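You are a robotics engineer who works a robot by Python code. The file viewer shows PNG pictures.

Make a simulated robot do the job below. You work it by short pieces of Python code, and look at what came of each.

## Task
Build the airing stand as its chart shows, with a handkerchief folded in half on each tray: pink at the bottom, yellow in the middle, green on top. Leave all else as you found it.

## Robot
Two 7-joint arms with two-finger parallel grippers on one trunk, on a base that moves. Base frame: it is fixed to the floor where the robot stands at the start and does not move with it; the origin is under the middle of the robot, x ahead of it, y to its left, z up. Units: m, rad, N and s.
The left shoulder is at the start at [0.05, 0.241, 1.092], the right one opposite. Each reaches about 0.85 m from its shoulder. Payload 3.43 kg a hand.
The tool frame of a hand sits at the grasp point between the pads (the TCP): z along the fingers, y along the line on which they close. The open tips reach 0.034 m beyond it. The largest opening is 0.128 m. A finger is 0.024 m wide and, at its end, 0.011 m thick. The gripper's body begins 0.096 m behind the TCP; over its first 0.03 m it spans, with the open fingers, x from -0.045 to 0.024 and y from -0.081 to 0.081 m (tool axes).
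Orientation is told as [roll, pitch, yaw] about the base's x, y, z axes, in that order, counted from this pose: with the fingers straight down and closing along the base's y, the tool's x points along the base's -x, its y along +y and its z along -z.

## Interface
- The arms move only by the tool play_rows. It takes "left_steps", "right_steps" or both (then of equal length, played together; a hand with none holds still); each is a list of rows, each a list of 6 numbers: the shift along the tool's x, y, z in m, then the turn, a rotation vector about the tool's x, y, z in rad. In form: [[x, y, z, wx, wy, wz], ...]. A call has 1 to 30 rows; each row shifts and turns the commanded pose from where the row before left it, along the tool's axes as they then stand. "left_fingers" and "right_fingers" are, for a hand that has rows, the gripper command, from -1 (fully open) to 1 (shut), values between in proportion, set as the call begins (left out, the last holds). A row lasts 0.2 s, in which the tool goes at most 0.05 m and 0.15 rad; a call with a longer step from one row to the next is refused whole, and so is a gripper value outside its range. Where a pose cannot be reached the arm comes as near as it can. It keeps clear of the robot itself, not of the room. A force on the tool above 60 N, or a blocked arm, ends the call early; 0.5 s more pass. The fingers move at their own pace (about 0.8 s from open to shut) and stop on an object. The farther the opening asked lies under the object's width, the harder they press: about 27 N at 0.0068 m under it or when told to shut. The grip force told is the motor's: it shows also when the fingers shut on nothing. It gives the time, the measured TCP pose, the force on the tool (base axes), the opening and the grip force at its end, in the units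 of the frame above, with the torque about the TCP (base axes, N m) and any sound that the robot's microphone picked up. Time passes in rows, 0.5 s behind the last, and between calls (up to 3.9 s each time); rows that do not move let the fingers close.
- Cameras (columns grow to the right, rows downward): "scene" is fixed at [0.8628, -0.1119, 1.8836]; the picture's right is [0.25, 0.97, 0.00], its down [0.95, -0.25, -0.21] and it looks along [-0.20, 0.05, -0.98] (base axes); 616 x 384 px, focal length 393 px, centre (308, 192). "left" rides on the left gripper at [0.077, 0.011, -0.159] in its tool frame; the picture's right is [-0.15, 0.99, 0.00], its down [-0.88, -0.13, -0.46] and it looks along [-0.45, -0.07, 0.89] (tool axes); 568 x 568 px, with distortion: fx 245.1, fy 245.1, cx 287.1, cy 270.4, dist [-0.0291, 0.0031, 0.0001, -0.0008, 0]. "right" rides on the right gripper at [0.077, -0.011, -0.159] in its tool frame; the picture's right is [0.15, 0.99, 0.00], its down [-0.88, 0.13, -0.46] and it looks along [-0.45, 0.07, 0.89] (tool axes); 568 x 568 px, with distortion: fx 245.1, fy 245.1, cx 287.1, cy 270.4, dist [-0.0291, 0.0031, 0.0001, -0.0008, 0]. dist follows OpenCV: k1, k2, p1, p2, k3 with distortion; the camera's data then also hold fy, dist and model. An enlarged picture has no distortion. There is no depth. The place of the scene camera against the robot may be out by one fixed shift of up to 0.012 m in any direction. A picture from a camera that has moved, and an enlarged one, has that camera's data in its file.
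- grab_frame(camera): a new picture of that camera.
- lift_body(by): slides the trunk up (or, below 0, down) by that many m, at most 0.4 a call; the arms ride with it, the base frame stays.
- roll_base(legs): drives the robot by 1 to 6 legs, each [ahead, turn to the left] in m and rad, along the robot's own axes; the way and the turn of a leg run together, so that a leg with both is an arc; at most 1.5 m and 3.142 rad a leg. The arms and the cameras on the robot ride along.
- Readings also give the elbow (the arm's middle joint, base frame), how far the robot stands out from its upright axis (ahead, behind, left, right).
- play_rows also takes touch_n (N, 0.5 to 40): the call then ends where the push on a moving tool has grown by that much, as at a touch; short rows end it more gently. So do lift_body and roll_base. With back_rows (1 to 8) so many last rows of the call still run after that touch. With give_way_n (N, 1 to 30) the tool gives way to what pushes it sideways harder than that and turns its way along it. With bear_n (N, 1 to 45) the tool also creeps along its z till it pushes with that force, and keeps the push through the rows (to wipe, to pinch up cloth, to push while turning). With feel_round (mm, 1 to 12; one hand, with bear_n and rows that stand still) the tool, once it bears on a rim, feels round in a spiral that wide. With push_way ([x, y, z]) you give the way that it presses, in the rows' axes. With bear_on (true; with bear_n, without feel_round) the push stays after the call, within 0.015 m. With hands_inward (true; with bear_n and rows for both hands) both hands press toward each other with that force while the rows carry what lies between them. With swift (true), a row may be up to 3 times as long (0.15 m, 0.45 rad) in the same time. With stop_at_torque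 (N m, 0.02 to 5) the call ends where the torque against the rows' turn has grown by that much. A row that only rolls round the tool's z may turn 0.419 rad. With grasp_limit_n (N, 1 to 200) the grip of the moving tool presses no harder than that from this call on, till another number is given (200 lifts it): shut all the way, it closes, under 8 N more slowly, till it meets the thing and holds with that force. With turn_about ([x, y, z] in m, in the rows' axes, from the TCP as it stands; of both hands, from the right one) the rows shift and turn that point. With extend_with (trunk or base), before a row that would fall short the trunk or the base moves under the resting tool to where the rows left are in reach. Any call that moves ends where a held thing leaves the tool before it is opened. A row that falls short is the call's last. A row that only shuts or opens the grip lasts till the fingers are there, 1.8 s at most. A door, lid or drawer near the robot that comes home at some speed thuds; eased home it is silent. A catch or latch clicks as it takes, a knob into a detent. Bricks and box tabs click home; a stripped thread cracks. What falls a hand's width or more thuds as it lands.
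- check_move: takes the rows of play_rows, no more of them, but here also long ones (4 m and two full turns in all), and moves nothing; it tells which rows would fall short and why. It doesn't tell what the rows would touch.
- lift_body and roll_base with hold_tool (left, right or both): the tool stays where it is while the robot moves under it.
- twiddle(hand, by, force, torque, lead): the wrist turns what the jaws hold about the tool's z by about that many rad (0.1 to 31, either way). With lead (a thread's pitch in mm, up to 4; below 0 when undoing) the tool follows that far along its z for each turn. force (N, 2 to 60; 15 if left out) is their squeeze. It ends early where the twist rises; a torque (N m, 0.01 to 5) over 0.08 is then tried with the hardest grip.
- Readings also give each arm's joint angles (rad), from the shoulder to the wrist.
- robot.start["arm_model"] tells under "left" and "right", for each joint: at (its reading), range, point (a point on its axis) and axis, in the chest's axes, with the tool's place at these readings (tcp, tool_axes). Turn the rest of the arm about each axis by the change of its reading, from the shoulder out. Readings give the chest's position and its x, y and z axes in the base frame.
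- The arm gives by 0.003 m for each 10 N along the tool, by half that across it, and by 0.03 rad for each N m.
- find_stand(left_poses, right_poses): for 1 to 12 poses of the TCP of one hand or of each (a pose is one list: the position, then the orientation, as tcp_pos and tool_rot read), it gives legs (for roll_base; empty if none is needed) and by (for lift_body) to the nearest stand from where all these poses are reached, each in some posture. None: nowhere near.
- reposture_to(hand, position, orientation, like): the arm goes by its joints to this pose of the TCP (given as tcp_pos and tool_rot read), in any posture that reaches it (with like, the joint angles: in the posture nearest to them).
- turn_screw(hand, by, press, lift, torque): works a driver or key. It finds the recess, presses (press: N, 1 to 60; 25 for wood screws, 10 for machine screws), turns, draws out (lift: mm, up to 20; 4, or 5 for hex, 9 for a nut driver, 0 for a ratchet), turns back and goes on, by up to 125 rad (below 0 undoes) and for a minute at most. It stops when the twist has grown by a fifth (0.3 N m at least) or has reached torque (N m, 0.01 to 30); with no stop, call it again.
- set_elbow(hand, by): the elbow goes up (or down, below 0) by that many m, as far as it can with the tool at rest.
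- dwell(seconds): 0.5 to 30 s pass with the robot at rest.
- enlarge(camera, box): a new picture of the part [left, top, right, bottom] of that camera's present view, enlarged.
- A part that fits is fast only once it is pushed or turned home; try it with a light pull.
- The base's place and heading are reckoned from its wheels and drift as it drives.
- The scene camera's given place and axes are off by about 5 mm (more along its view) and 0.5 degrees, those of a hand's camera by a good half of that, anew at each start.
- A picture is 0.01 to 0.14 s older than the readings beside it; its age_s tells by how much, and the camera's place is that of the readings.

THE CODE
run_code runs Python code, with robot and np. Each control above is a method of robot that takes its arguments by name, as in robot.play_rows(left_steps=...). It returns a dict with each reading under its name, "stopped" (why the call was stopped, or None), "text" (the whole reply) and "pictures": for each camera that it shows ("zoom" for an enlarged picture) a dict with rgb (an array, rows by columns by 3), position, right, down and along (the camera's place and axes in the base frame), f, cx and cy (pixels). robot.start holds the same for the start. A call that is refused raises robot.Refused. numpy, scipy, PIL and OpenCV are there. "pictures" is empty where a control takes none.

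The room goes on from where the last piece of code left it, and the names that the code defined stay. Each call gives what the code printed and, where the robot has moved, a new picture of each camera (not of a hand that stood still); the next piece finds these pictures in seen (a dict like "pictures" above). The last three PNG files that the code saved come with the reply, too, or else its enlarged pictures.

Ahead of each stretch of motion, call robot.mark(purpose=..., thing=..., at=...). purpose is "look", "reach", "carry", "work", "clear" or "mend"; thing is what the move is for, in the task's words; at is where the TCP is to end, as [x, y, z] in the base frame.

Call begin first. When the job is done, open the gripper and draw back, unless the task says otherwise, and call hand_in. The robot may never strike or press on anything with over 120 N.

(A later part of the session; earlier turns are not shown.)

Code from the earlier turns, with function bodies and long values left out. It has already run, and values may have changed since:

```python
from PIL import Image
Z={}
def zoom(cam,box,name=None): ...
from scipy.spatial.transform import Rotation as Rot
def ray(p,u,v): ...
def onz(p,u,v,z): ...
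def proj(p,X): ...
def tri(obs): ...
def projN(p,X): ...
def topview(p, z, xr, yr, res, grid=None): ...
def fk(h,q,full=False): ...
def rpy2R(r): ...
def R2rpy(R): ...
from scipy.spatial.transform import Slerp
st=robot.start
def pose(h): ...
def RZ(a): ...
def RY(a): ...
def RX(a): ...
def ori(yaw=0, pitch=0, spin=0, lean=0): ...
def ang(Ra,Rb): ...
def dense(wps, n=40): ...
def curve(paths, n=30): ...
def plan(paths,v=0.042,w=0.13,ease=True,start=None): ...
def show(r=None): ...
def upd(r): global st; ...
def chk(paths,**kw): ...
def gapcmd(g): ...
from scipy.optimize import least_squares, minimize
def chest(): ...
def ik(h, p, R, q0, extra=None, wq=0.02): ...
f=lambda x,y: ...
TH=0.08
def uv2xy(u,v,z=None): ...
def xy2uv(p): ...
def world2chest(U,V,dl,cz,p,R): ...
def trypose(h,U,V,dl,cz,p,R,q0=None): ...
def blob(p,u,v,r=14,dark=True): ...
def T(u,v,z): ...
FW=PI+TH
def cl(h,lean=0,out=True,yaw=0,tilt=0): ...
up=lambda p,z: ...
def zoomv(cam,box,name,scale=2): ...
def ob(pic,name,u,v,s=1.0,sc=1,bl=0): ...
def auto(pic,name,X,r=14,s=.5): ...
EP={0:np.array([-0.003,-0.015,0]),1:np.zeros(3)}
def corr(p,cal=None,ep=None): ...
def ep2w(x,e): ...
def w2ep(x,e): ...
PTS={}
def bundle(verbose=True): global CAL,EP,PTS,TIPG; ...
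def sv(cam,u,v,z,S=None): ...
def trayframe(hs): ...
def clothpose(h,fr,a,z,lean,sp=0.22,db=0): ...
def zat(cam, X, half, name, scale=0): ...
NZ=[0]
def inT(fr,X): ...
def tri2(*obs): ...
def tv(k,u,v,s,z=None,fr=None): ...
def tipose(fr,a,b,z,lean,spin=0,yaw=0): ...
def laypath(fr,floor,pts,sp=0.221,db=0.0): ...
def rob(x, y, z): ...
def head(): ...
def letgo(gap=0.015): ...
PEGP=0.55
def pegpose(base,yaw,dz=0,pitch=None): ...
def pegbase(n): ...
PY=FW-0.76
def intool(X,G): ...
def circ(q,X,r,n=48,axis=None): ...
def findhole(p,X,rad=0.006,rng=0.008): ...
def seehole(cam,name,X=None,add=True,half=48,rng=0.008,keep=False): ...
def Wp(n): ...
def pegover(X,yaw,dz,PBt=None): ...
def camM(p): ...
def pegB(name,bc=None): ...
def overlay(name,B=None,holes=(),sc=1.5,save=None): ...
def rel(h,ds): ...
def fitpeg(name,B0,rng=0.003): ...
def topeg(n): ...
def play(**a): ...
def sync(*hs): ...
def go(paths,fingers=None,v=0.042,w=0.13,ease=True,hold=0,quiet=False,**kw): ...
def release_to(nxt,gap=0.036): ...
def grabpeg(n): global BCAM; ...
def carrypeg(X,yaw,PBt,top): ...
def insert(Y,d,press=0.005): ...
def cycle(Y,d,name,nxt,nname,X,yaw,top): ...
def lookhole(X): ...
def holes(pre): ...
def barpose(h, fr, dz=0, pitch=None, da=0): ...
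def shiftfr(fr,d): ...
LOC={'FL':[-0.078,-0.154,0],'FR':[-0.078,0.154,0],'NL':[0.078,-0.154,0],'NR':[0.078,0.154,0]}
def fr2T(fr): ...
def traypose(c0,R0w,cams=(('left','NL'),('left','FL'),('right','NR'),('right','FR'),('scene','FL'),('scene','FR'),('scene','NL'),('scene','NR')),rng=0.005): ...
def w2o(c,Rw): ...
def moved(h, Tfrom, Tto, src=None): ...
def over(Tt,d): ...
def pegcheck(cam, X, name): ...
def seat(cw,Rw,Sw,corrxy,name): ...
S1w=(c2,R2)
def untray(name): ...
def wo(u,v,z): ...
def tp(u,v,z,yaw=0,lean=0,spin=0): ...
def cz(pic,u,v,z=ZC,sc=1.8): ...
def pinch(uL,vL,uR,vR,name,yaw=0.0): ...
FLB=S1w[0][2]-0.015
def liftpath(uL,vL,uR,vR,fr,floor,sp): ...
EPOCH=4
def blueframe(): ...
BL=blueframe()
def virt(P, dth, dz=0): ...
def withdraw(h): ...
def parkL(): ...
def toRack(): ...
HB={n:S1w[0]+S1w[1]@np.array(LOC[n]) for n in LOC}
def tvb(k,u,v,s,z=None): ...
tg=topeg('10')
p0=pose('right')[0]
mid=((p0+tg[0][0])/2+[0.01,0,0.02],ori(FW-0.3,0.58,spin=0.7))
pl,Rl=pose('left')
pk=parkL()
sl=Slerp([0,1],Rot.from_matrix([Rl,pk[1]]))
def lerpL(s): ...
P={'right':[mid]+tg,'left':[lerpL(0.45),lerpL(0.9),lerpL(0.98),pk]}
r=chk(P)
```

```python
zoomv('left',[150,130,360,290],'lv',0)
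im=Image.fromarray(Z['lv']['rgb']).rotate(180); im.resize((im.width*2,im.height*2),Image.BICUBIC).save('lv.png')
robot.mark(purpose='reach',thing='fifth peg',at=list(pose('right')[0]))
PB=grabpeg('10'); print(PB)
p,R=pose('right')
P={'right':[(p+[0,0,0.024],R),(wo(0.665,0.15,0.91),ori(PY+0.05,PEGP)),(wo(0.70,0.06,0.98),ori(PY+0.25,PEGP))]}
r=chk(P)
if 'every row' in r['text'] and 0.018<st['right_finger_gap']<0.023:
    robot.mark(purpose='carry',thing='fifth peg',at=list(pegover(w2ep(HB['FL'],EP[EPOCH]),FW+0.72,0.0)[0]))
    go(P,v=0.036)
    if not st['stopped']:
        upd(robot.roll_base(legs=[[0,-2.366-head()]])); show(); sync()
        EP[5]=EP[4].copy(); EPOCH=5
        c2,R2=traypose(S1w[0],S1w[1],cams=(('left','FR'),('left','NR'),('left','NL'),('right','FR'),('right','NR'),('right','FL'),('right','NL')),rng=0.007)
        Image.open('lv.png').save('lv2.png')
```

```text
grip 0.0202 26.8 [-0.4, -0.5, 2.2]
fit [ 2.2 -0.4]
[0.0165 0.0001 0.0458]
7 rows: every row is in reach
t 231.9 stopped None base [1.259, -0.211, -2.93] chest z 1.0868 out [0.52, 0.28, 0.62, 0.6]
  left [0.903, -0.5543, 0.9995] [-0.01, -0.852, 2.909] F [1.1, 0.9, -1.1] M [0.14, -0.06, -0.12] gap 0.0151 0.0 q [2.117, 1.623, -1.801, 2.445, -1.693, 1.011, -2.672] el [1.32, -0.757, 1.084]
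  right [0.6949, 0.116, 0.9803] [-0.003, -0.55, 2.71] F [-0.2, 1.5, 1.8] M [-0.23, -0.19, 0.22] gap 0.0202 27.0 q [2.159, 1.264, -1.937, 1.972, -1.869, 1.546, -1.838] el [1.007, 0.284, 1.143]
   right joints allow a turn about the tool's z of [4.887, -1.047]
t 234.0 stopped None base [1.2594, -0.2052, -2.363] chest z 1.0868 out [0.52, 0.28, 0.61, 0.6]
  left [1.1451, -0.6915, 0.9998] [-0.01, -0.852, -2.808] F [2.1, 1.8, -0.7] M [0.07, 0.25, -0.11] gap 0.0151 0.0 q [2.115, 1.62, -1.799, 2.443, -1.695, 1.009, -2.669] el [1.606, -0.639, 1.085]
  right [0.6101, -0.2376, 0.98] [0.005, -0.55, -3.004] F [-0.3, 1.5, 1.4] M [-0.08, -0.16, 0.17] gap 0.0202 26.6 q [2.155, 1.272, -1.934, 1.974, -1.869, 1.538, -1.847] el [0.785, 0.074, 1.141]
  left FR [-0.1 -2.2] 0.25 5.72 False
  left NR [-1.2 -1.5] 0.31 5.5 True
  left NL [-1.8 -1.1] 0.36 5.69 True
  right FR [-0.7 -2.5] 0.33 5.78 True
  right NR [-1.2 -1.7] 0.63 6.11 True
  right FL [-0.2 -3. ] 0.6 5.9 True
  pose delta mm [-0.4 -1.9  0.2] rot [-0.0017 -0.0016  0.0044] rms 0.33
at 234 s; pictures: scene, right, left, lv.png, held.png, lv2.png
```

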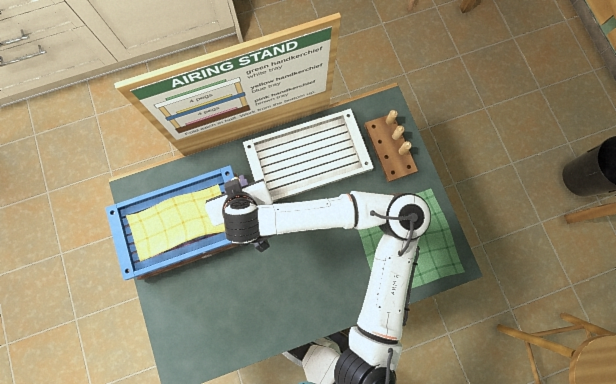

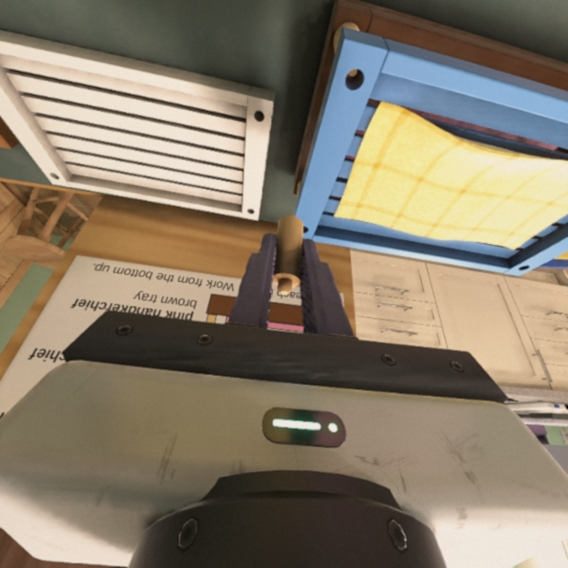

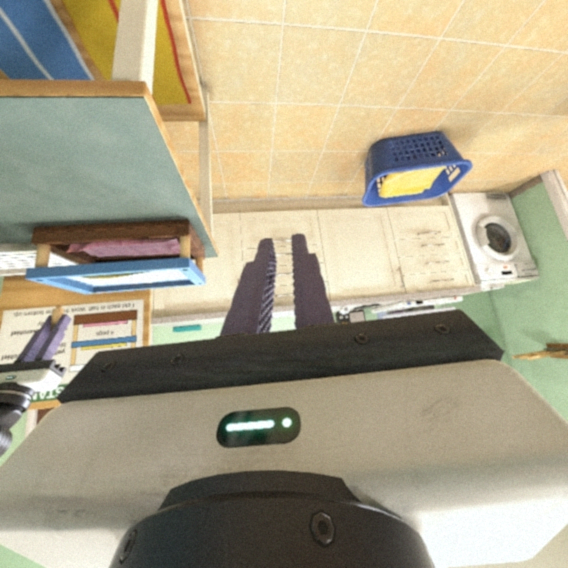

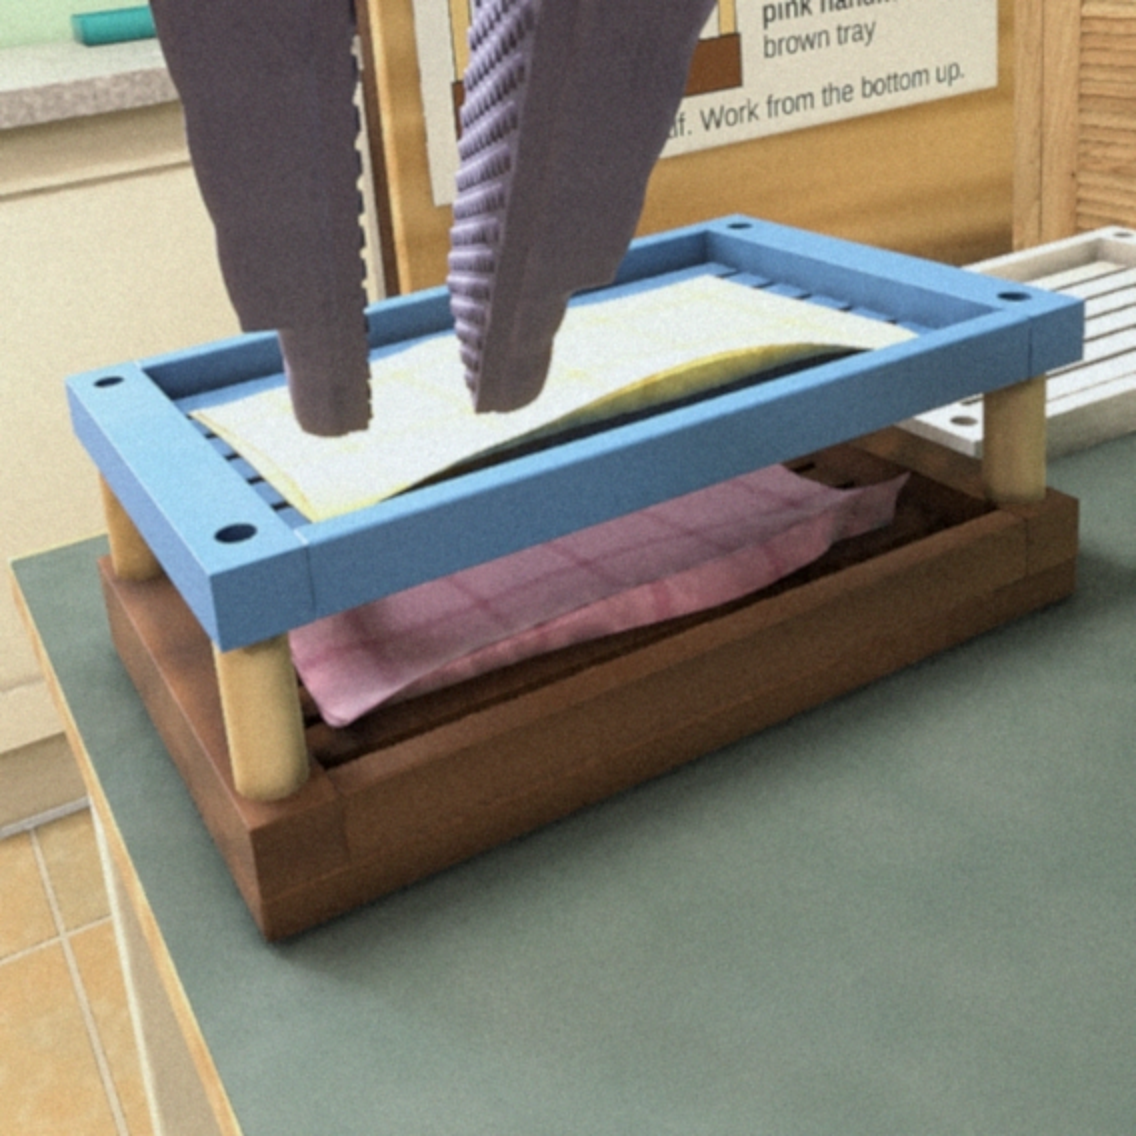

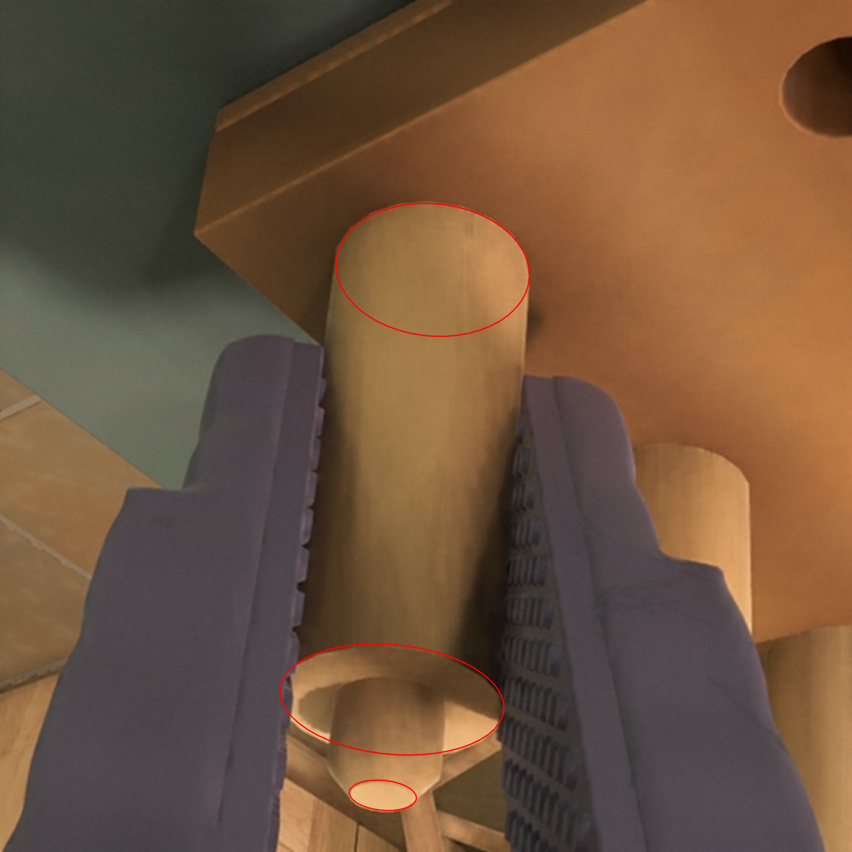

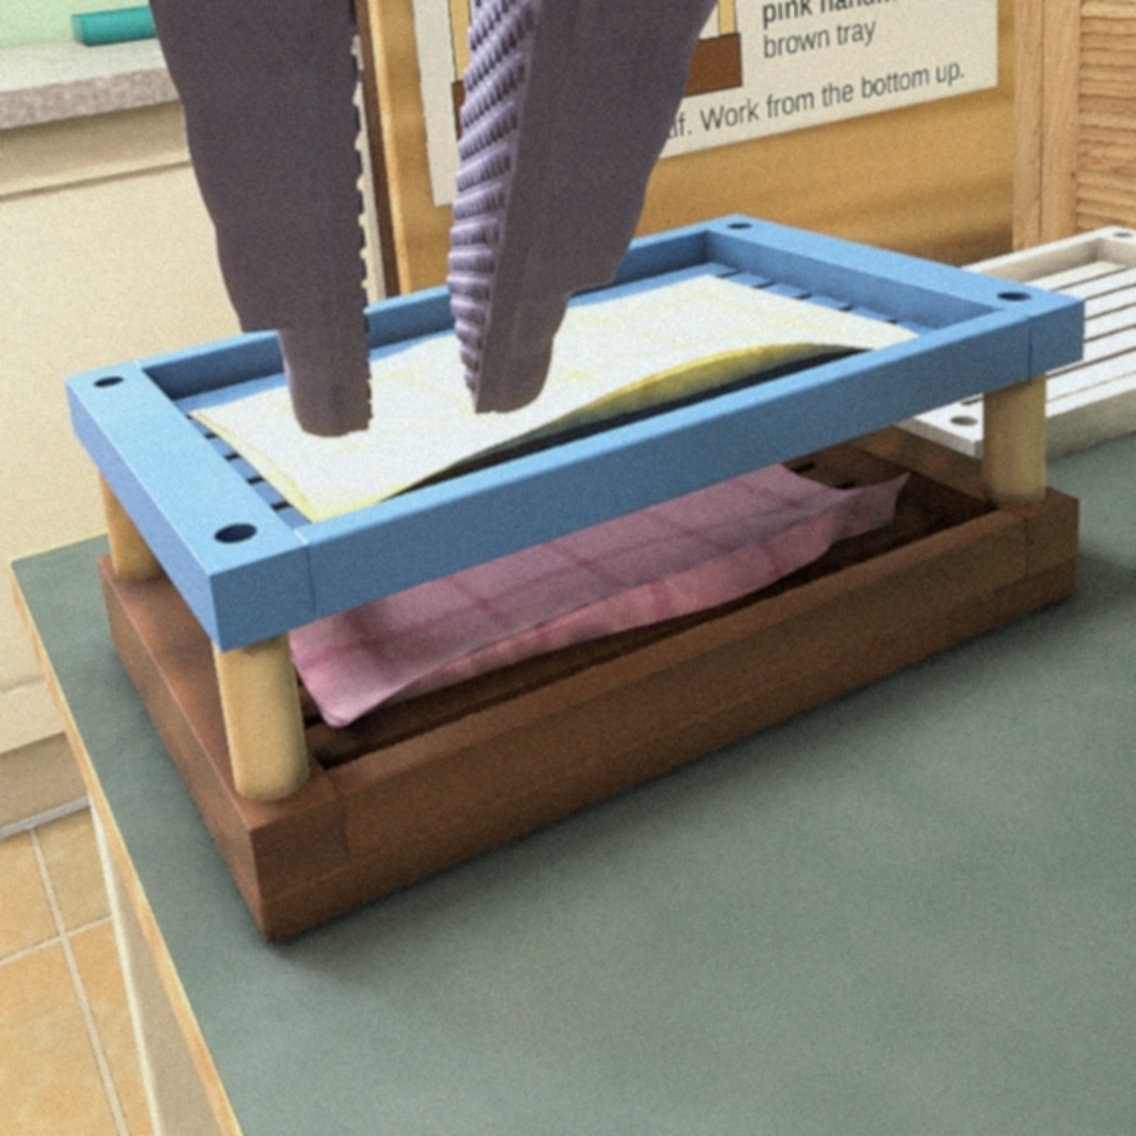

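```python
zoomv('left',[20,160,220,360],'lv',0)
im=Image.fromarray(Z['lv']['rgb']).rotate(180); im.resize((im.width*2,im.height*2),Image.BICUBIC).save('lv.png')
zoomv('right',[310,70,560,320],'rv',0)
im=Image.fromarray(Z['rv']['rgb']).rotate(180); im.resize((im.width*2,im.height*2),Image.BICUBIC).save('rv.png')
```

```text
at 234 s; pictures: lv.png, rv.png
```

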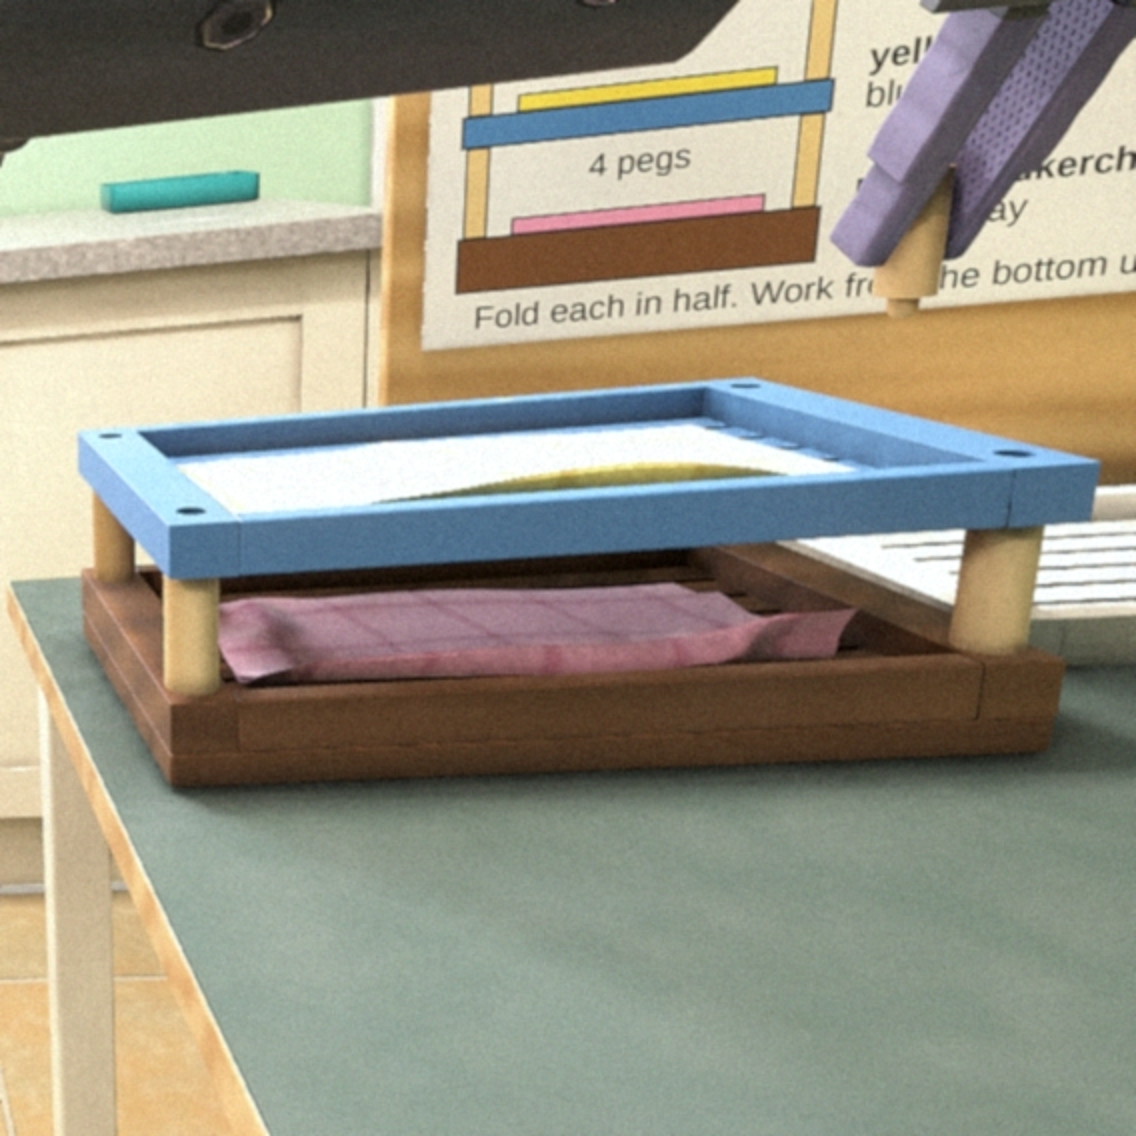

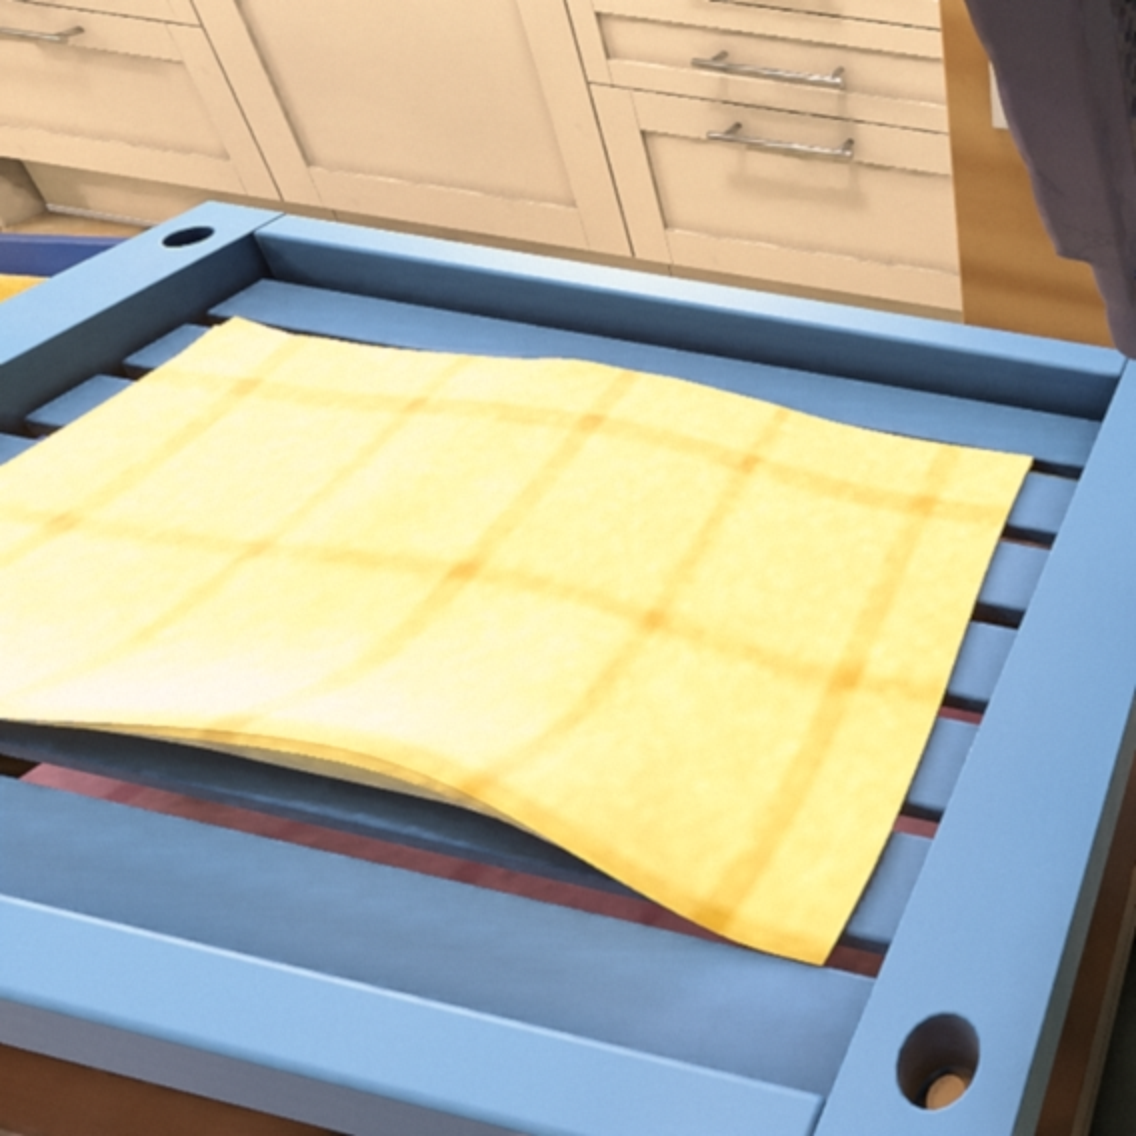

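```python
ZW=PTS['blFL'][2]-0.0242
Wg={n:np.r_[PTS['bl'+n][:2],ZW] for n in LOC}
WH={}
for n in LOC:
    p=zat('scene',Wg[n],32,'w'+n); Y,uv,s,r=findhole(p,Wg[n],rng=0.008); WH[n]=Y; print(n,((Y-Wg[n])*1000).round(1),round(s,2),round(r*1000,2))
def recal(items,rng=0.007):
    ob=[]
    for cam,X in items:
        NZ[0]+=1;k='z%d'%NZ[0]; p=zat(cam,X,48,k)
        if p is None: continue
        Y,uv,s,r=findhole(p,X,rng=rng); ok=s>0.28 and 0.0054<r<0.0066
        print(' ',cam,xy2uv(X).round(3),((Y-X)*1000).round(1)[:2],round(s,2),round(r*1000,2),ok)
        if ok: ob.append((p,X,uv))
    e0=EP[EPOCH].copy()
    def res(x):
        ep={EPOCH:e0+x}; r=[]
        for p,X,uv in ob:
            q=corr(p,ep=ep); d=np.linalg.norm(X-q['position']); r+=list((proj(q,X)-uv)/q['f']*d/(0.0003+0.001*d))
        return np.r_[r,x/[0.005,0.005,0.008]]
    s=least_squares(res,np.zeros(3),x_scale=1e-3); print('  epoch change',s.x.round(4),'rms',np.sqrt((s.fun[:-3]**2).mean()).round(2))
    EP[EPOCH]=e0+s.x
recal([('right',HB['NR']),('right',HB['FR']),('right',HB['FL']),('right',WH['NL']),('right',WH['FL']),('right',WH['FR']),('right',WH['NR'])])
X=w2ep(HB['FL'],EP[EPOCH]); g,Rg=pegover(X,FW+0.72,0.022,PB); p,R=pose('right')
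d=(g-p)*[1,1,0]; d/=np.linalg.norm(d)
P={'right':[(up(g-d*0.06+RZ(TH)@np.array([0.01,0,0]),g[2]+0.02),ori(FW+0.62,PEGP)),(g,Rg)]}
r=chk(P)
if 'every row' in r['text']:
    robot.mark(purpose='carry',thing='fifth peg',at=list(g-[0,0,0.022]))
    go(P,v=0.036); Y,d,ok=lookhole(HB['FL']); print(ok)
```

```text
FL [-0.1  0.   0. ] 0.59 5.82
FR [-0.2  0.3  0. ] 0.54 5.81
NL [-3.  -2.9  0. ] 0.03 6.22
NR [-0.3  0.5  0. ] 0.58 5.79
  right [ 0.677 -0.306  0.883] [-1.2 -1.7] 0.63 6.11 True
  right [ 0.521 -0.309  0.883] [-0.7 -2.5] 0.33 5.79 True
  right [ 0.527 -0.617  0.883] [-0.2 -3. ] 0.6 5.9 True
  right [ 0.585 -0.24   0.784] [1.4 1.1] 0.64 6.03 True
  right [ 0.432 -0.237  0.784] [-1.4 -2.7] 0.55 5.97 True
  right [0.433 0.071 0.784] [-2.8 -2.7] 0.46 6.02 True
  epoch change [ 0.0004  0.001  -0.0048] rms 2.28
9 rows: every row is in reach
t 236.7 stopped None base [1.2594, -0.2052, -2.363] chest z 1.0868 out [0.77, 0.28, 0.62, 0.41]
  left [1.1456, -0.6916, 0.9998] [-0.01, -0.852, -2.807] F [1.7, 1.7, -0.7] M [0.02, 0.22, -0.1] gap 0.0151 0.0 q [2.115, 1.621, -1.799, 2.443, -1.693, 1.011, -2.67] el [1.606, -0.639, 1.085]
  right [0.5827, -0.5669, 0.9527] [-0.002, -0.555, -2.344] F [1.2, 1.1, 2.4] M [0.04, 0.04, 0.19] gap 0.0202 26.9 q [1.78, 0.389, -1.785, 0.894, -1.606, 1.098, -2.616] el [0.78, -0.199, 1.144]
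   right joints allow a turn about the tool's z of [5.585, -0.349]
hole [-1.7 -1.5  0. ] 0.7 6.15 refit [-0.2 -0. ] to go [ -0.9  -1.  -22.5]
True
at 237 s; pictures: scene, right, before.png
```

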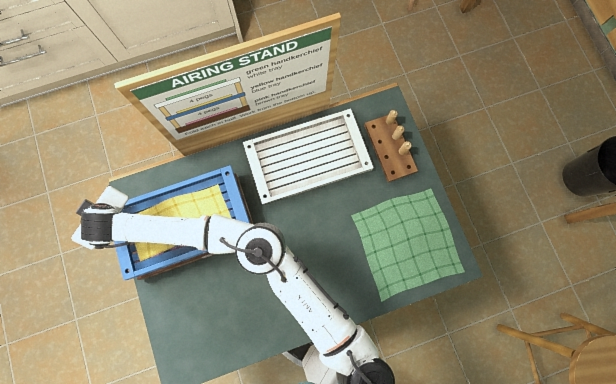

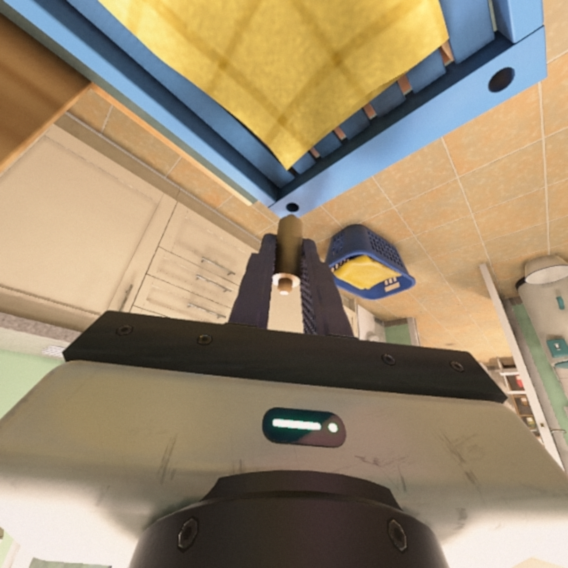

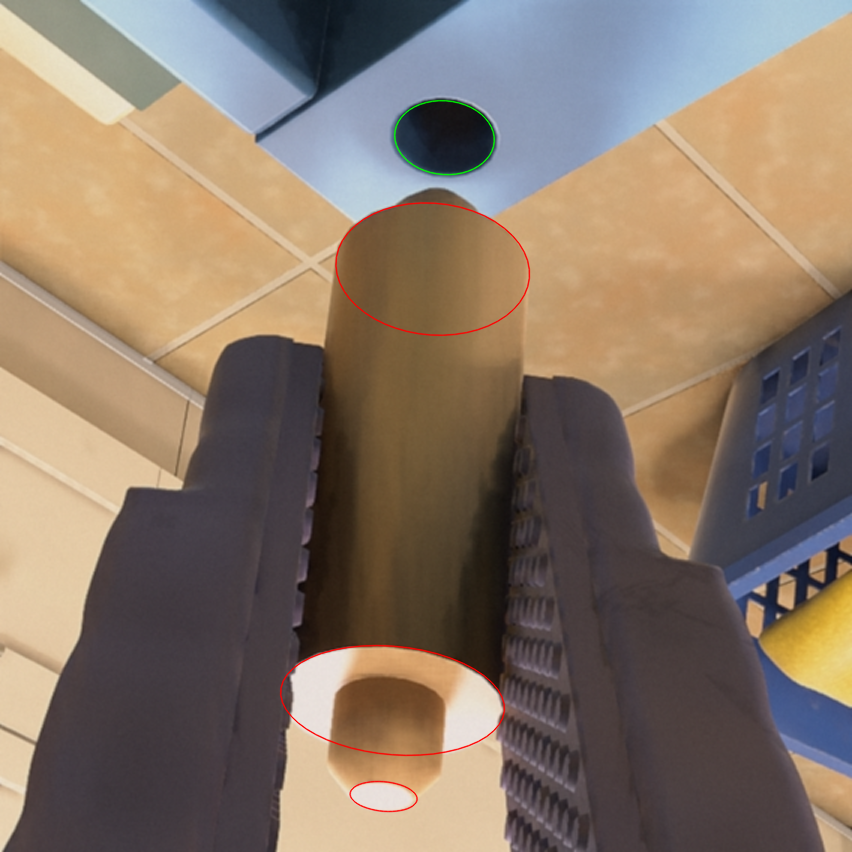

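```python
WH['NL']=Wg['NL']+[-0.0002,0.0003,0]
items=[HB['NR'],HB['FR'],HB['FL'],WH['NL'],WH['FL'],WH['FR']]
ks=[k for k in ['z%d'%i for i in range(NZ[0]-6,NZ[0]+1)] if k in Z]
ob=[]
for k,X in list(zip(ks,items))+[('a',HB['FL'])]:
    Y_,uv,s,r=findhole(Z[k],X,rng=0.007); print(k,((Y_-X)*1000).round(1),round(s,2)); ob.append((Z[k],X,uv))
e0=EP[EPOCH].copy()
def res(x):
    ep={EPOCH:e0+x}; r=[]
    for p,X,uv in ob:
        q=corr(p,ep=ep); d=np.linalg.norm(X-q['position']); r+=list((proj(q,X)-uv)/q['f']*d/(0.0003+0.001*d))
    return np.r_[r,x/[0.005,0.005,0.008]]
s=least_squares(res,np.zeros(3),x_scale=1e-3); print(s.x.round(4),np.sqrt((s.fun[:-3]**2).mean())); EP[EPOCH]=e0+s.x
def carrypeg(X,yaw,PBt,top):
    p,R=pose('right'); g,Rg=pegover(X,yaw,0.022,PBt)
    zc=max(top+0.02+0.058,g[2]+0.02)
    d=(g-p)*[1,1,0]; d/=np.linalg.norm(d)
    a=up(p+d*0.08+RZ(TH)@np.array([0.03,0,0]),0.955); b=up(g-d*0.06+RZ(TH)@np.array([0.01,0,0]),zc)
    return {'right':[(p+[0,0,0.022],R),(a,ori(PY+0.12,PEGP)),(b,ori(yaw-0.1,PEGP)),(g,Rg)]}
Y,d,ok=lookhole(HB['FL'])
if ok:
    out=cycle(Y,d,'fifth peg','11','sixth peg',HB['FR'],FW+0.22,0.883); print(out)
```

```text
z63 [-0.6 -0.7  0. ] 0.63
z64 [-0.1 -0.7  0. ] 0.33
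z65 [-1.1 -1.4  0. ] 0.6
z66 [-0.5 -0.7  0. ] 0.64
z67 [-0.5 -0.5  0. ] 0.55
z68 [-0.5 -0.4  0. ] 0.46
a [-1.7 -1.5  0. ] 0.7
[0.0006 0.0009 0.0012] 0.4970586921584081
hole [-0.7 -0.7  0. ] 0.7 6.15 refit [-0.2 -0. ] to go [ -0.9  -1.  -22.5]
stopped None F [1.4, 0.3, 8.6] base - hole [ 0.4 -0.6 -0.2]
25 rows: every row is in reach
  end off by right [-2.7  0.8  1.3] mm
peg at [ 0.4 -0.4] [ 0.0203 -0.0012  0.045 ]
grip 0.0202 27.0 [0.5, 0.4, 1.9]
fit [0.6 0.8]
15 rows: every row is in reach
  end off by right [-1.7 -0.5  0.5] mm
t 249.7 stopped None base [1.2594, -0.2052, -2.363] chest z 1.0869 out [0.59, 0.28, 0.62, 0.59]
  left [1.1456, -0.6916, 0.9998] [-0.01, -0.852, -2.807] F [0.9, 1.3, -1.0] M [0.1, 0.14, -0.1] gap 0.0151 0.0 q [2.115, 1.621, -1.799, 2.443, -1.695, 1.011, -2.67] el [1.606, -0.639, 1.085]
  right [0.5474, -0.2672, 0.9548] [0.004, -0.545, -2.84] F [1.2, -0.2, 2.5] M [0.04, -0.11, 0.21] gap 0.0202 27.1 q [1.934, 1.208, -1.805, 1.712, -1.881, 1.347, -2.143] el [0.771, 0.049, 1.128]
   right joints allow a turn about the tool's z of [5.061, -0.873]
hole [0.2 0.2 0. ] 0.6 6.02 refit [ 0.4 -0.4] to go [  2.5   0.8 -22.6]
(array([ 0.544 , -0.2666,  0.8833]), array([ 0.0025,  0.0008, -0.0226]), np.True_)
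at 250 s; pictures: scene, right, after.png, held.png, before.png
```

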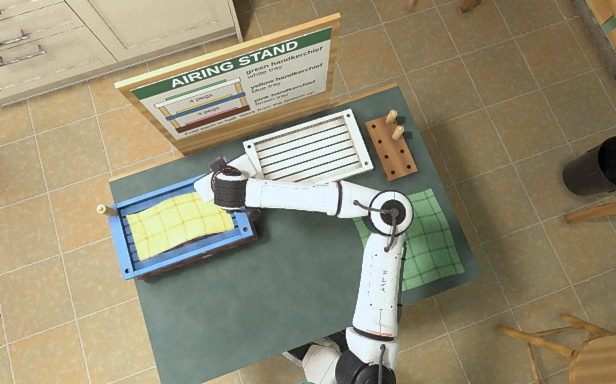

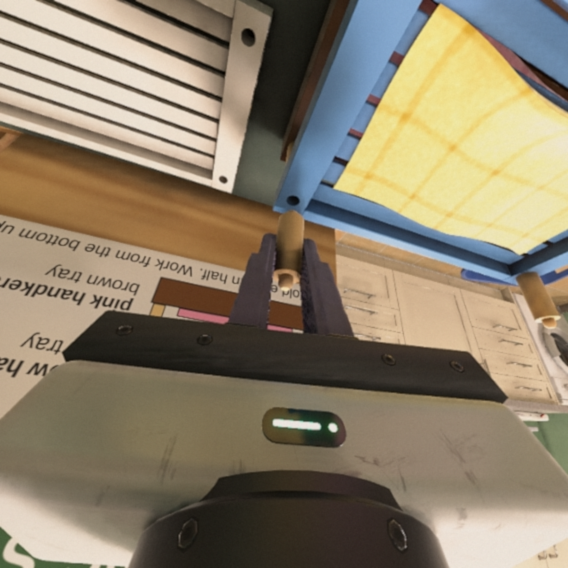

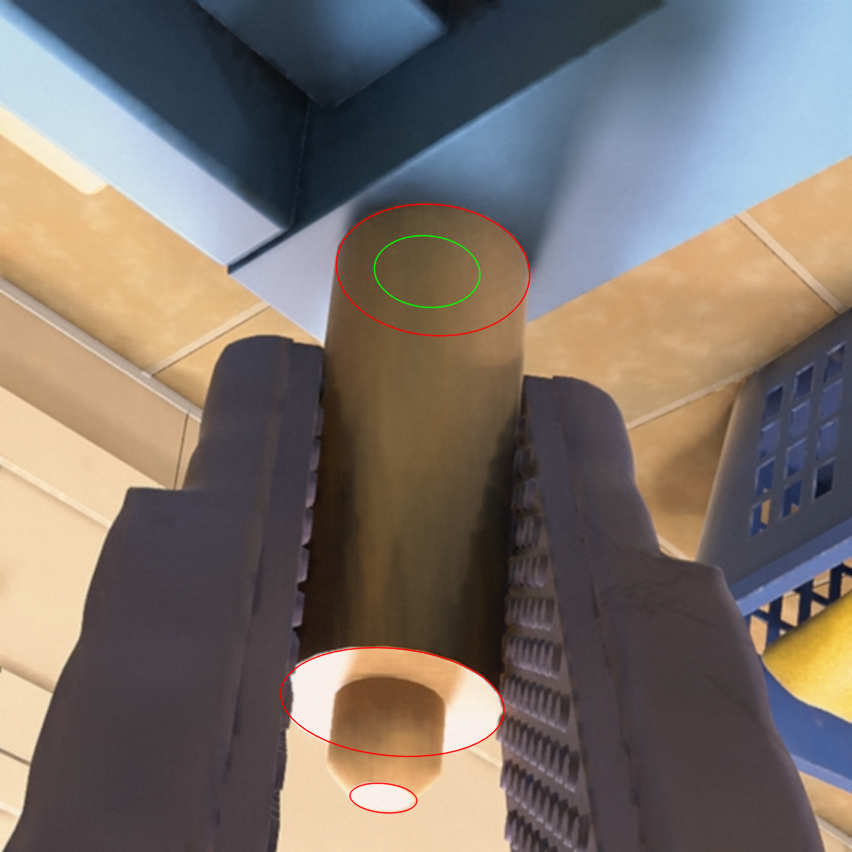

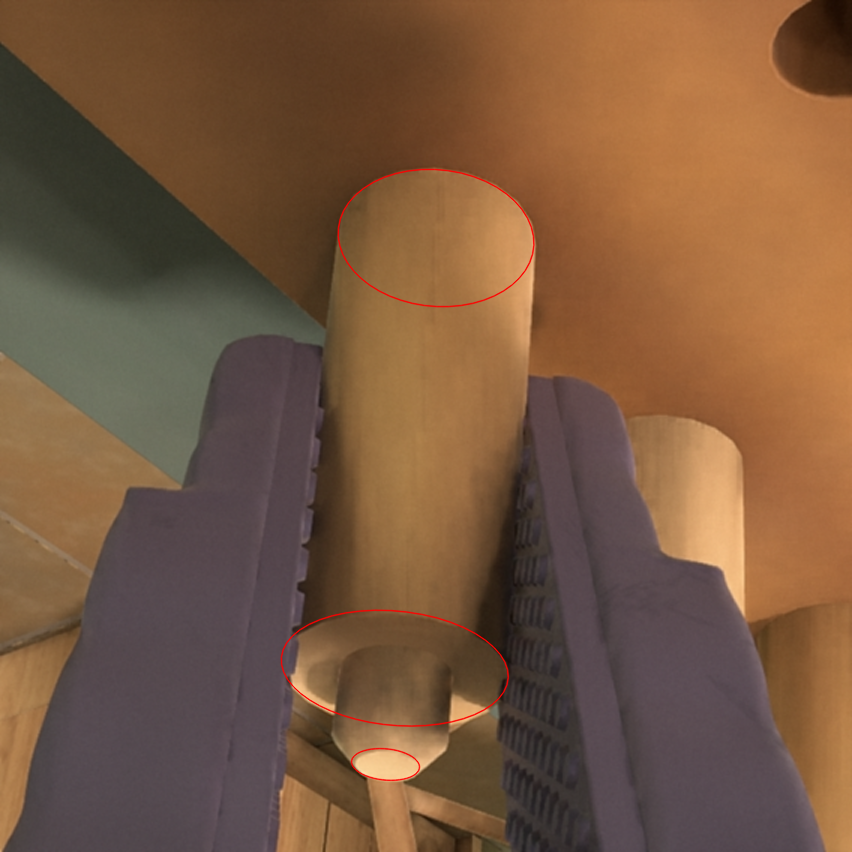

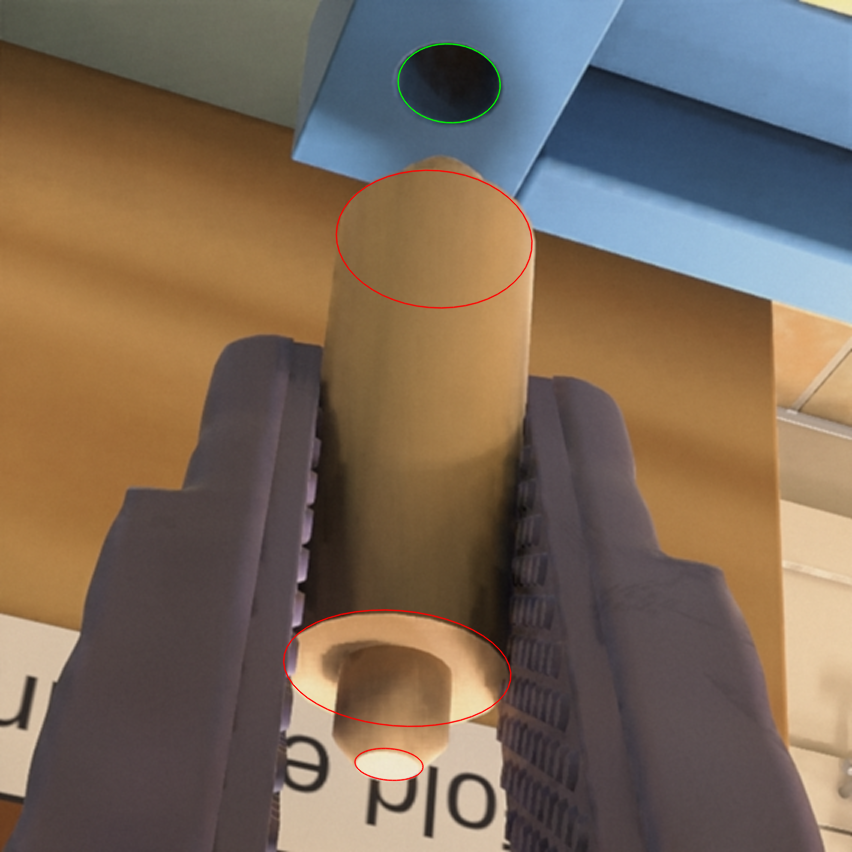

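```python
Y,d,ok=out
if ok:
    out=cycle(Y,d,'sixth peg','12','seventh peg',HB['NL'],FW+0.8,0.883); print(out)
```

```text
stopped None F [0.1, 1.1, 6.8] base - hole [-0.2  0.  -0.7]
18 rows: every row is in reach
  end off by right [0.5 0.8 1.7] mm
peg at [ 1.2 -0. ] [0.0177 0.0013 0.047 ]
grip 0.0202 26.3 [-0.6, 1.3, 0.9]
fit [ 1.4 -0.8]
23 rows: every row is in reach
  end off by right [ 0.7  0.5 -1.3] mm
t 262.7 stopped None base [1.2594, -0.2052, -2.363] chest z 1.0864 out [0.65, 0.28, 0.62, 0.44]
  left [1.1455, -0.6916, 0.9998] [-0.009, -0.852, -2.808] F [2.0, 0.7, 0.2] M [0.18, 0.18, -0.3] gap 0.0151 0.1 q [2.115, 1.62, -1.798, 2.443, -1.693, 1.011, -2.67] el [1.606, -0.639, 1.085]
  right [0.7359, -0.5515, 0.9526] [-0.002, -0.546, -2.262] F [0.9, 0.5, 2.3] M [0.15, 0.03, 0.2] gap 0.0202 26.8 q [1.855, 0.513, -1.759, 1.553, -1.777, 1.21, -2.14] el [0.769, -0.16, 1.161]
   right joints allow a turn about the tool's z of [5.236, -0.873]
hole [-0.7 -0.4  0. ] 0.69 6.06 refit [ 0.2 -0. ] to go [ -0.2  -0.8 -20.6]
(array([ 0.7293, -0.558 ,  0.8827]), array([-0.0002, -0.0008, -0.0206]), np.True_)
at 263 s; pictures: scene, right, after.png, held.png, before.png
```

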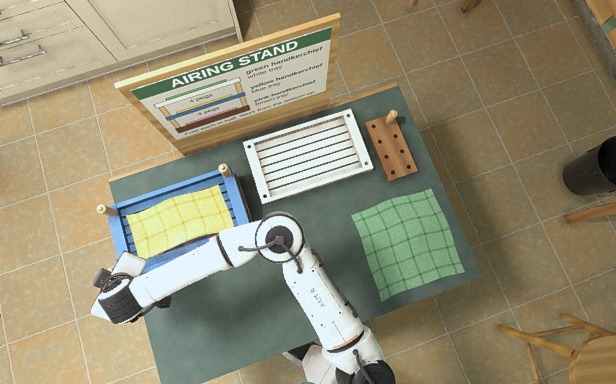

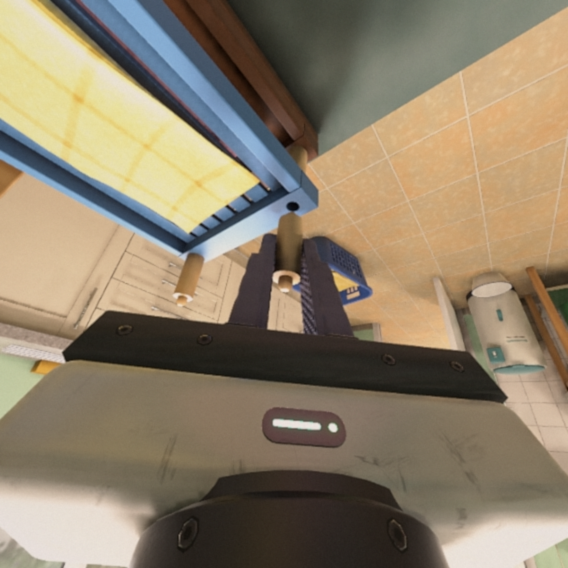

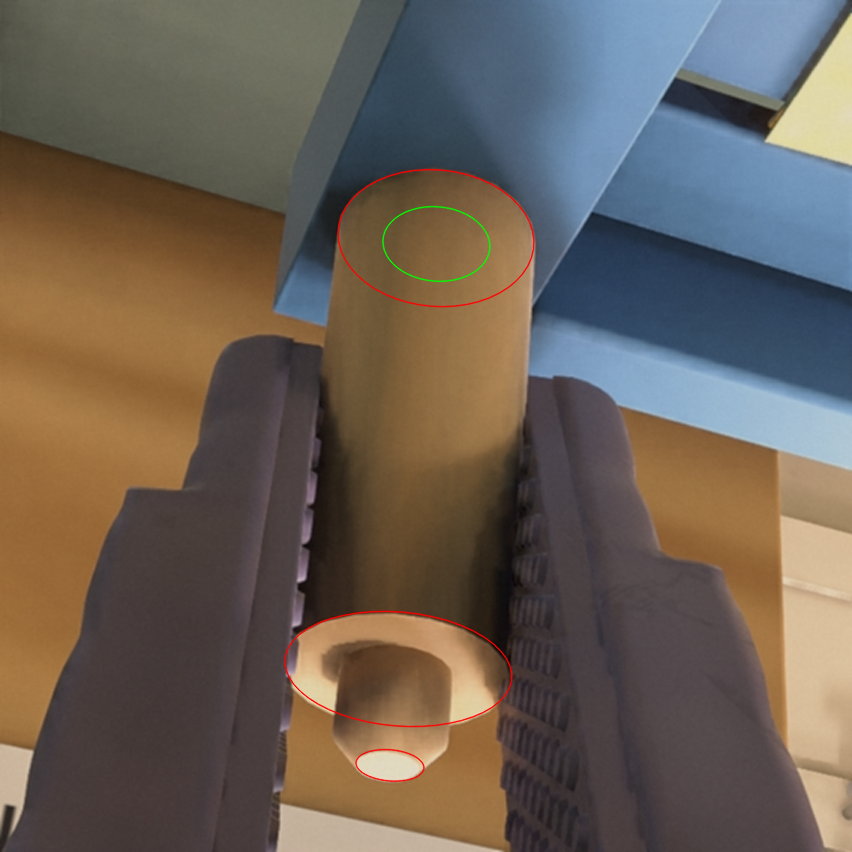

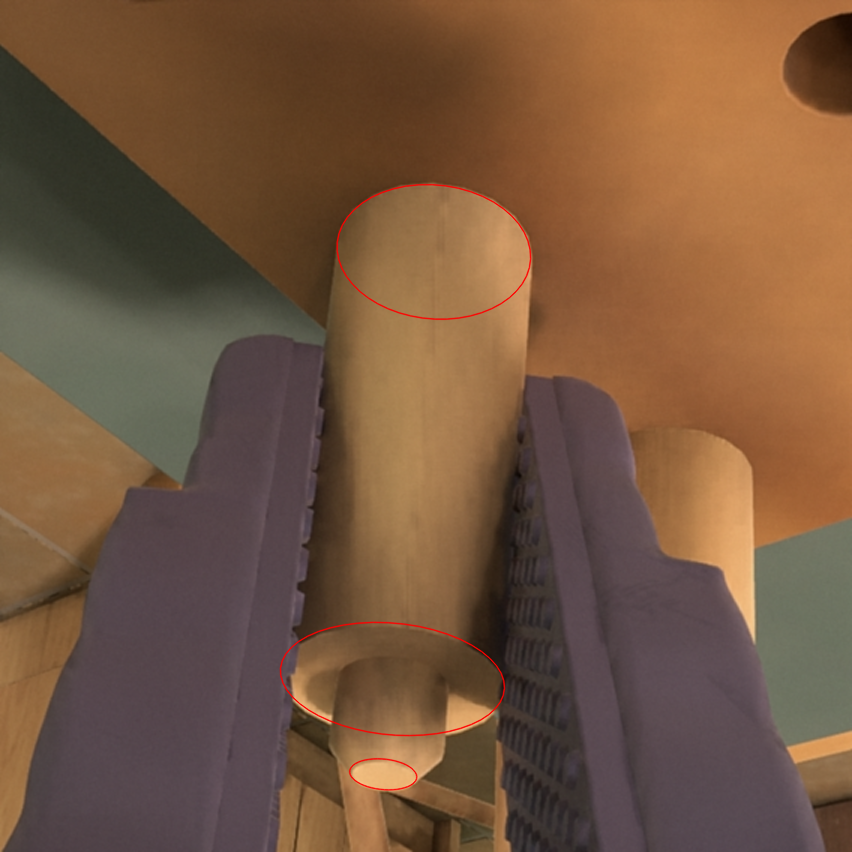

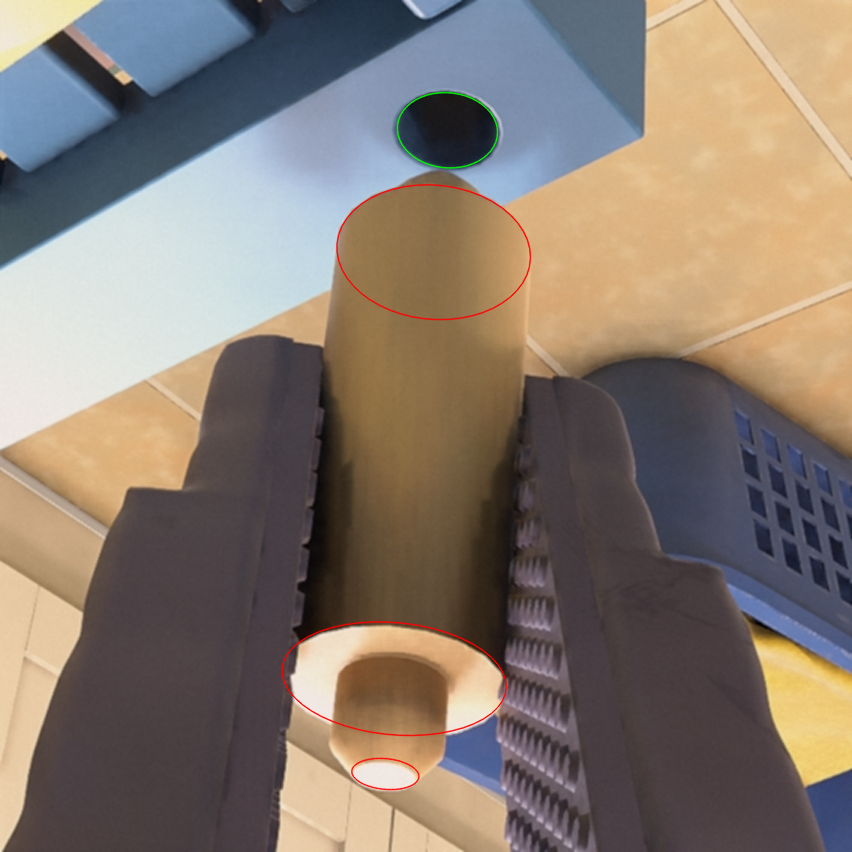

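```python
Y,d,ok=out
if ok:
    out=cycle(Y,d,'seventh peg','13','eighth peg',HB['NR'],FW+0.2,0.883); print(out)
```

```text
stopped None F [1.5, 0.9, 8.4] base - hole [ 0.1 -0.1 -0.3]
25 rows: every row is in reach
  end off by right [-1.3 -0.6  0.5] mm
peg at [ 1.6 -0.8] [ 0.0171 -0.0019  0.046 ]
grip 0.0202 27.0 [1.2, -0.4, 2.2]
fit [2.  1.2]
16 rows: every row is in reach
t 275.7 stopped None base [1.2594, -0.2052, -2.363] chest z 1.0874 out [0.46, 0.28, 0.62, 0.6]
  left [1.1456, -0.6916, 0.9997] [-0.01, -0.852, -2.807] F [1.0, 1.1, 1.1] M [0.22, -0.14, -0.03] gap 0.0151 0.0 q [2.114, 1.621, -1.799, 2.445, -1.696, 1.009, -2.669] el [1.606, -0.638, 1.085]
  right [0.7069, -0.2496, 0.9529] [0.0, -0.557, -2.859] F [1.9, 1.1, 2.5] M [-0.07, 0.16, 0.31] gap 0.0202 26.7 q [2.108, 1.316, -1.892, 2.321, -1.892, 1.573, -1.676] el [0.788, 0.083, 1.132]
   right joints allow a turn about the tool's z of [4.712, -1.222]
hole [0.1 0.4 0. ] 0.64 6.07 refit [-0.4 -0. ] to go [  1.4   0.2 -21.9]
(array([ 0.6992, -0.2508,  0.8832]), array([ 0.0014,  0.0002, -0.0219]), np.True_)
at 276 s; pictures: scene, right, after.png, held.png, before.png
```

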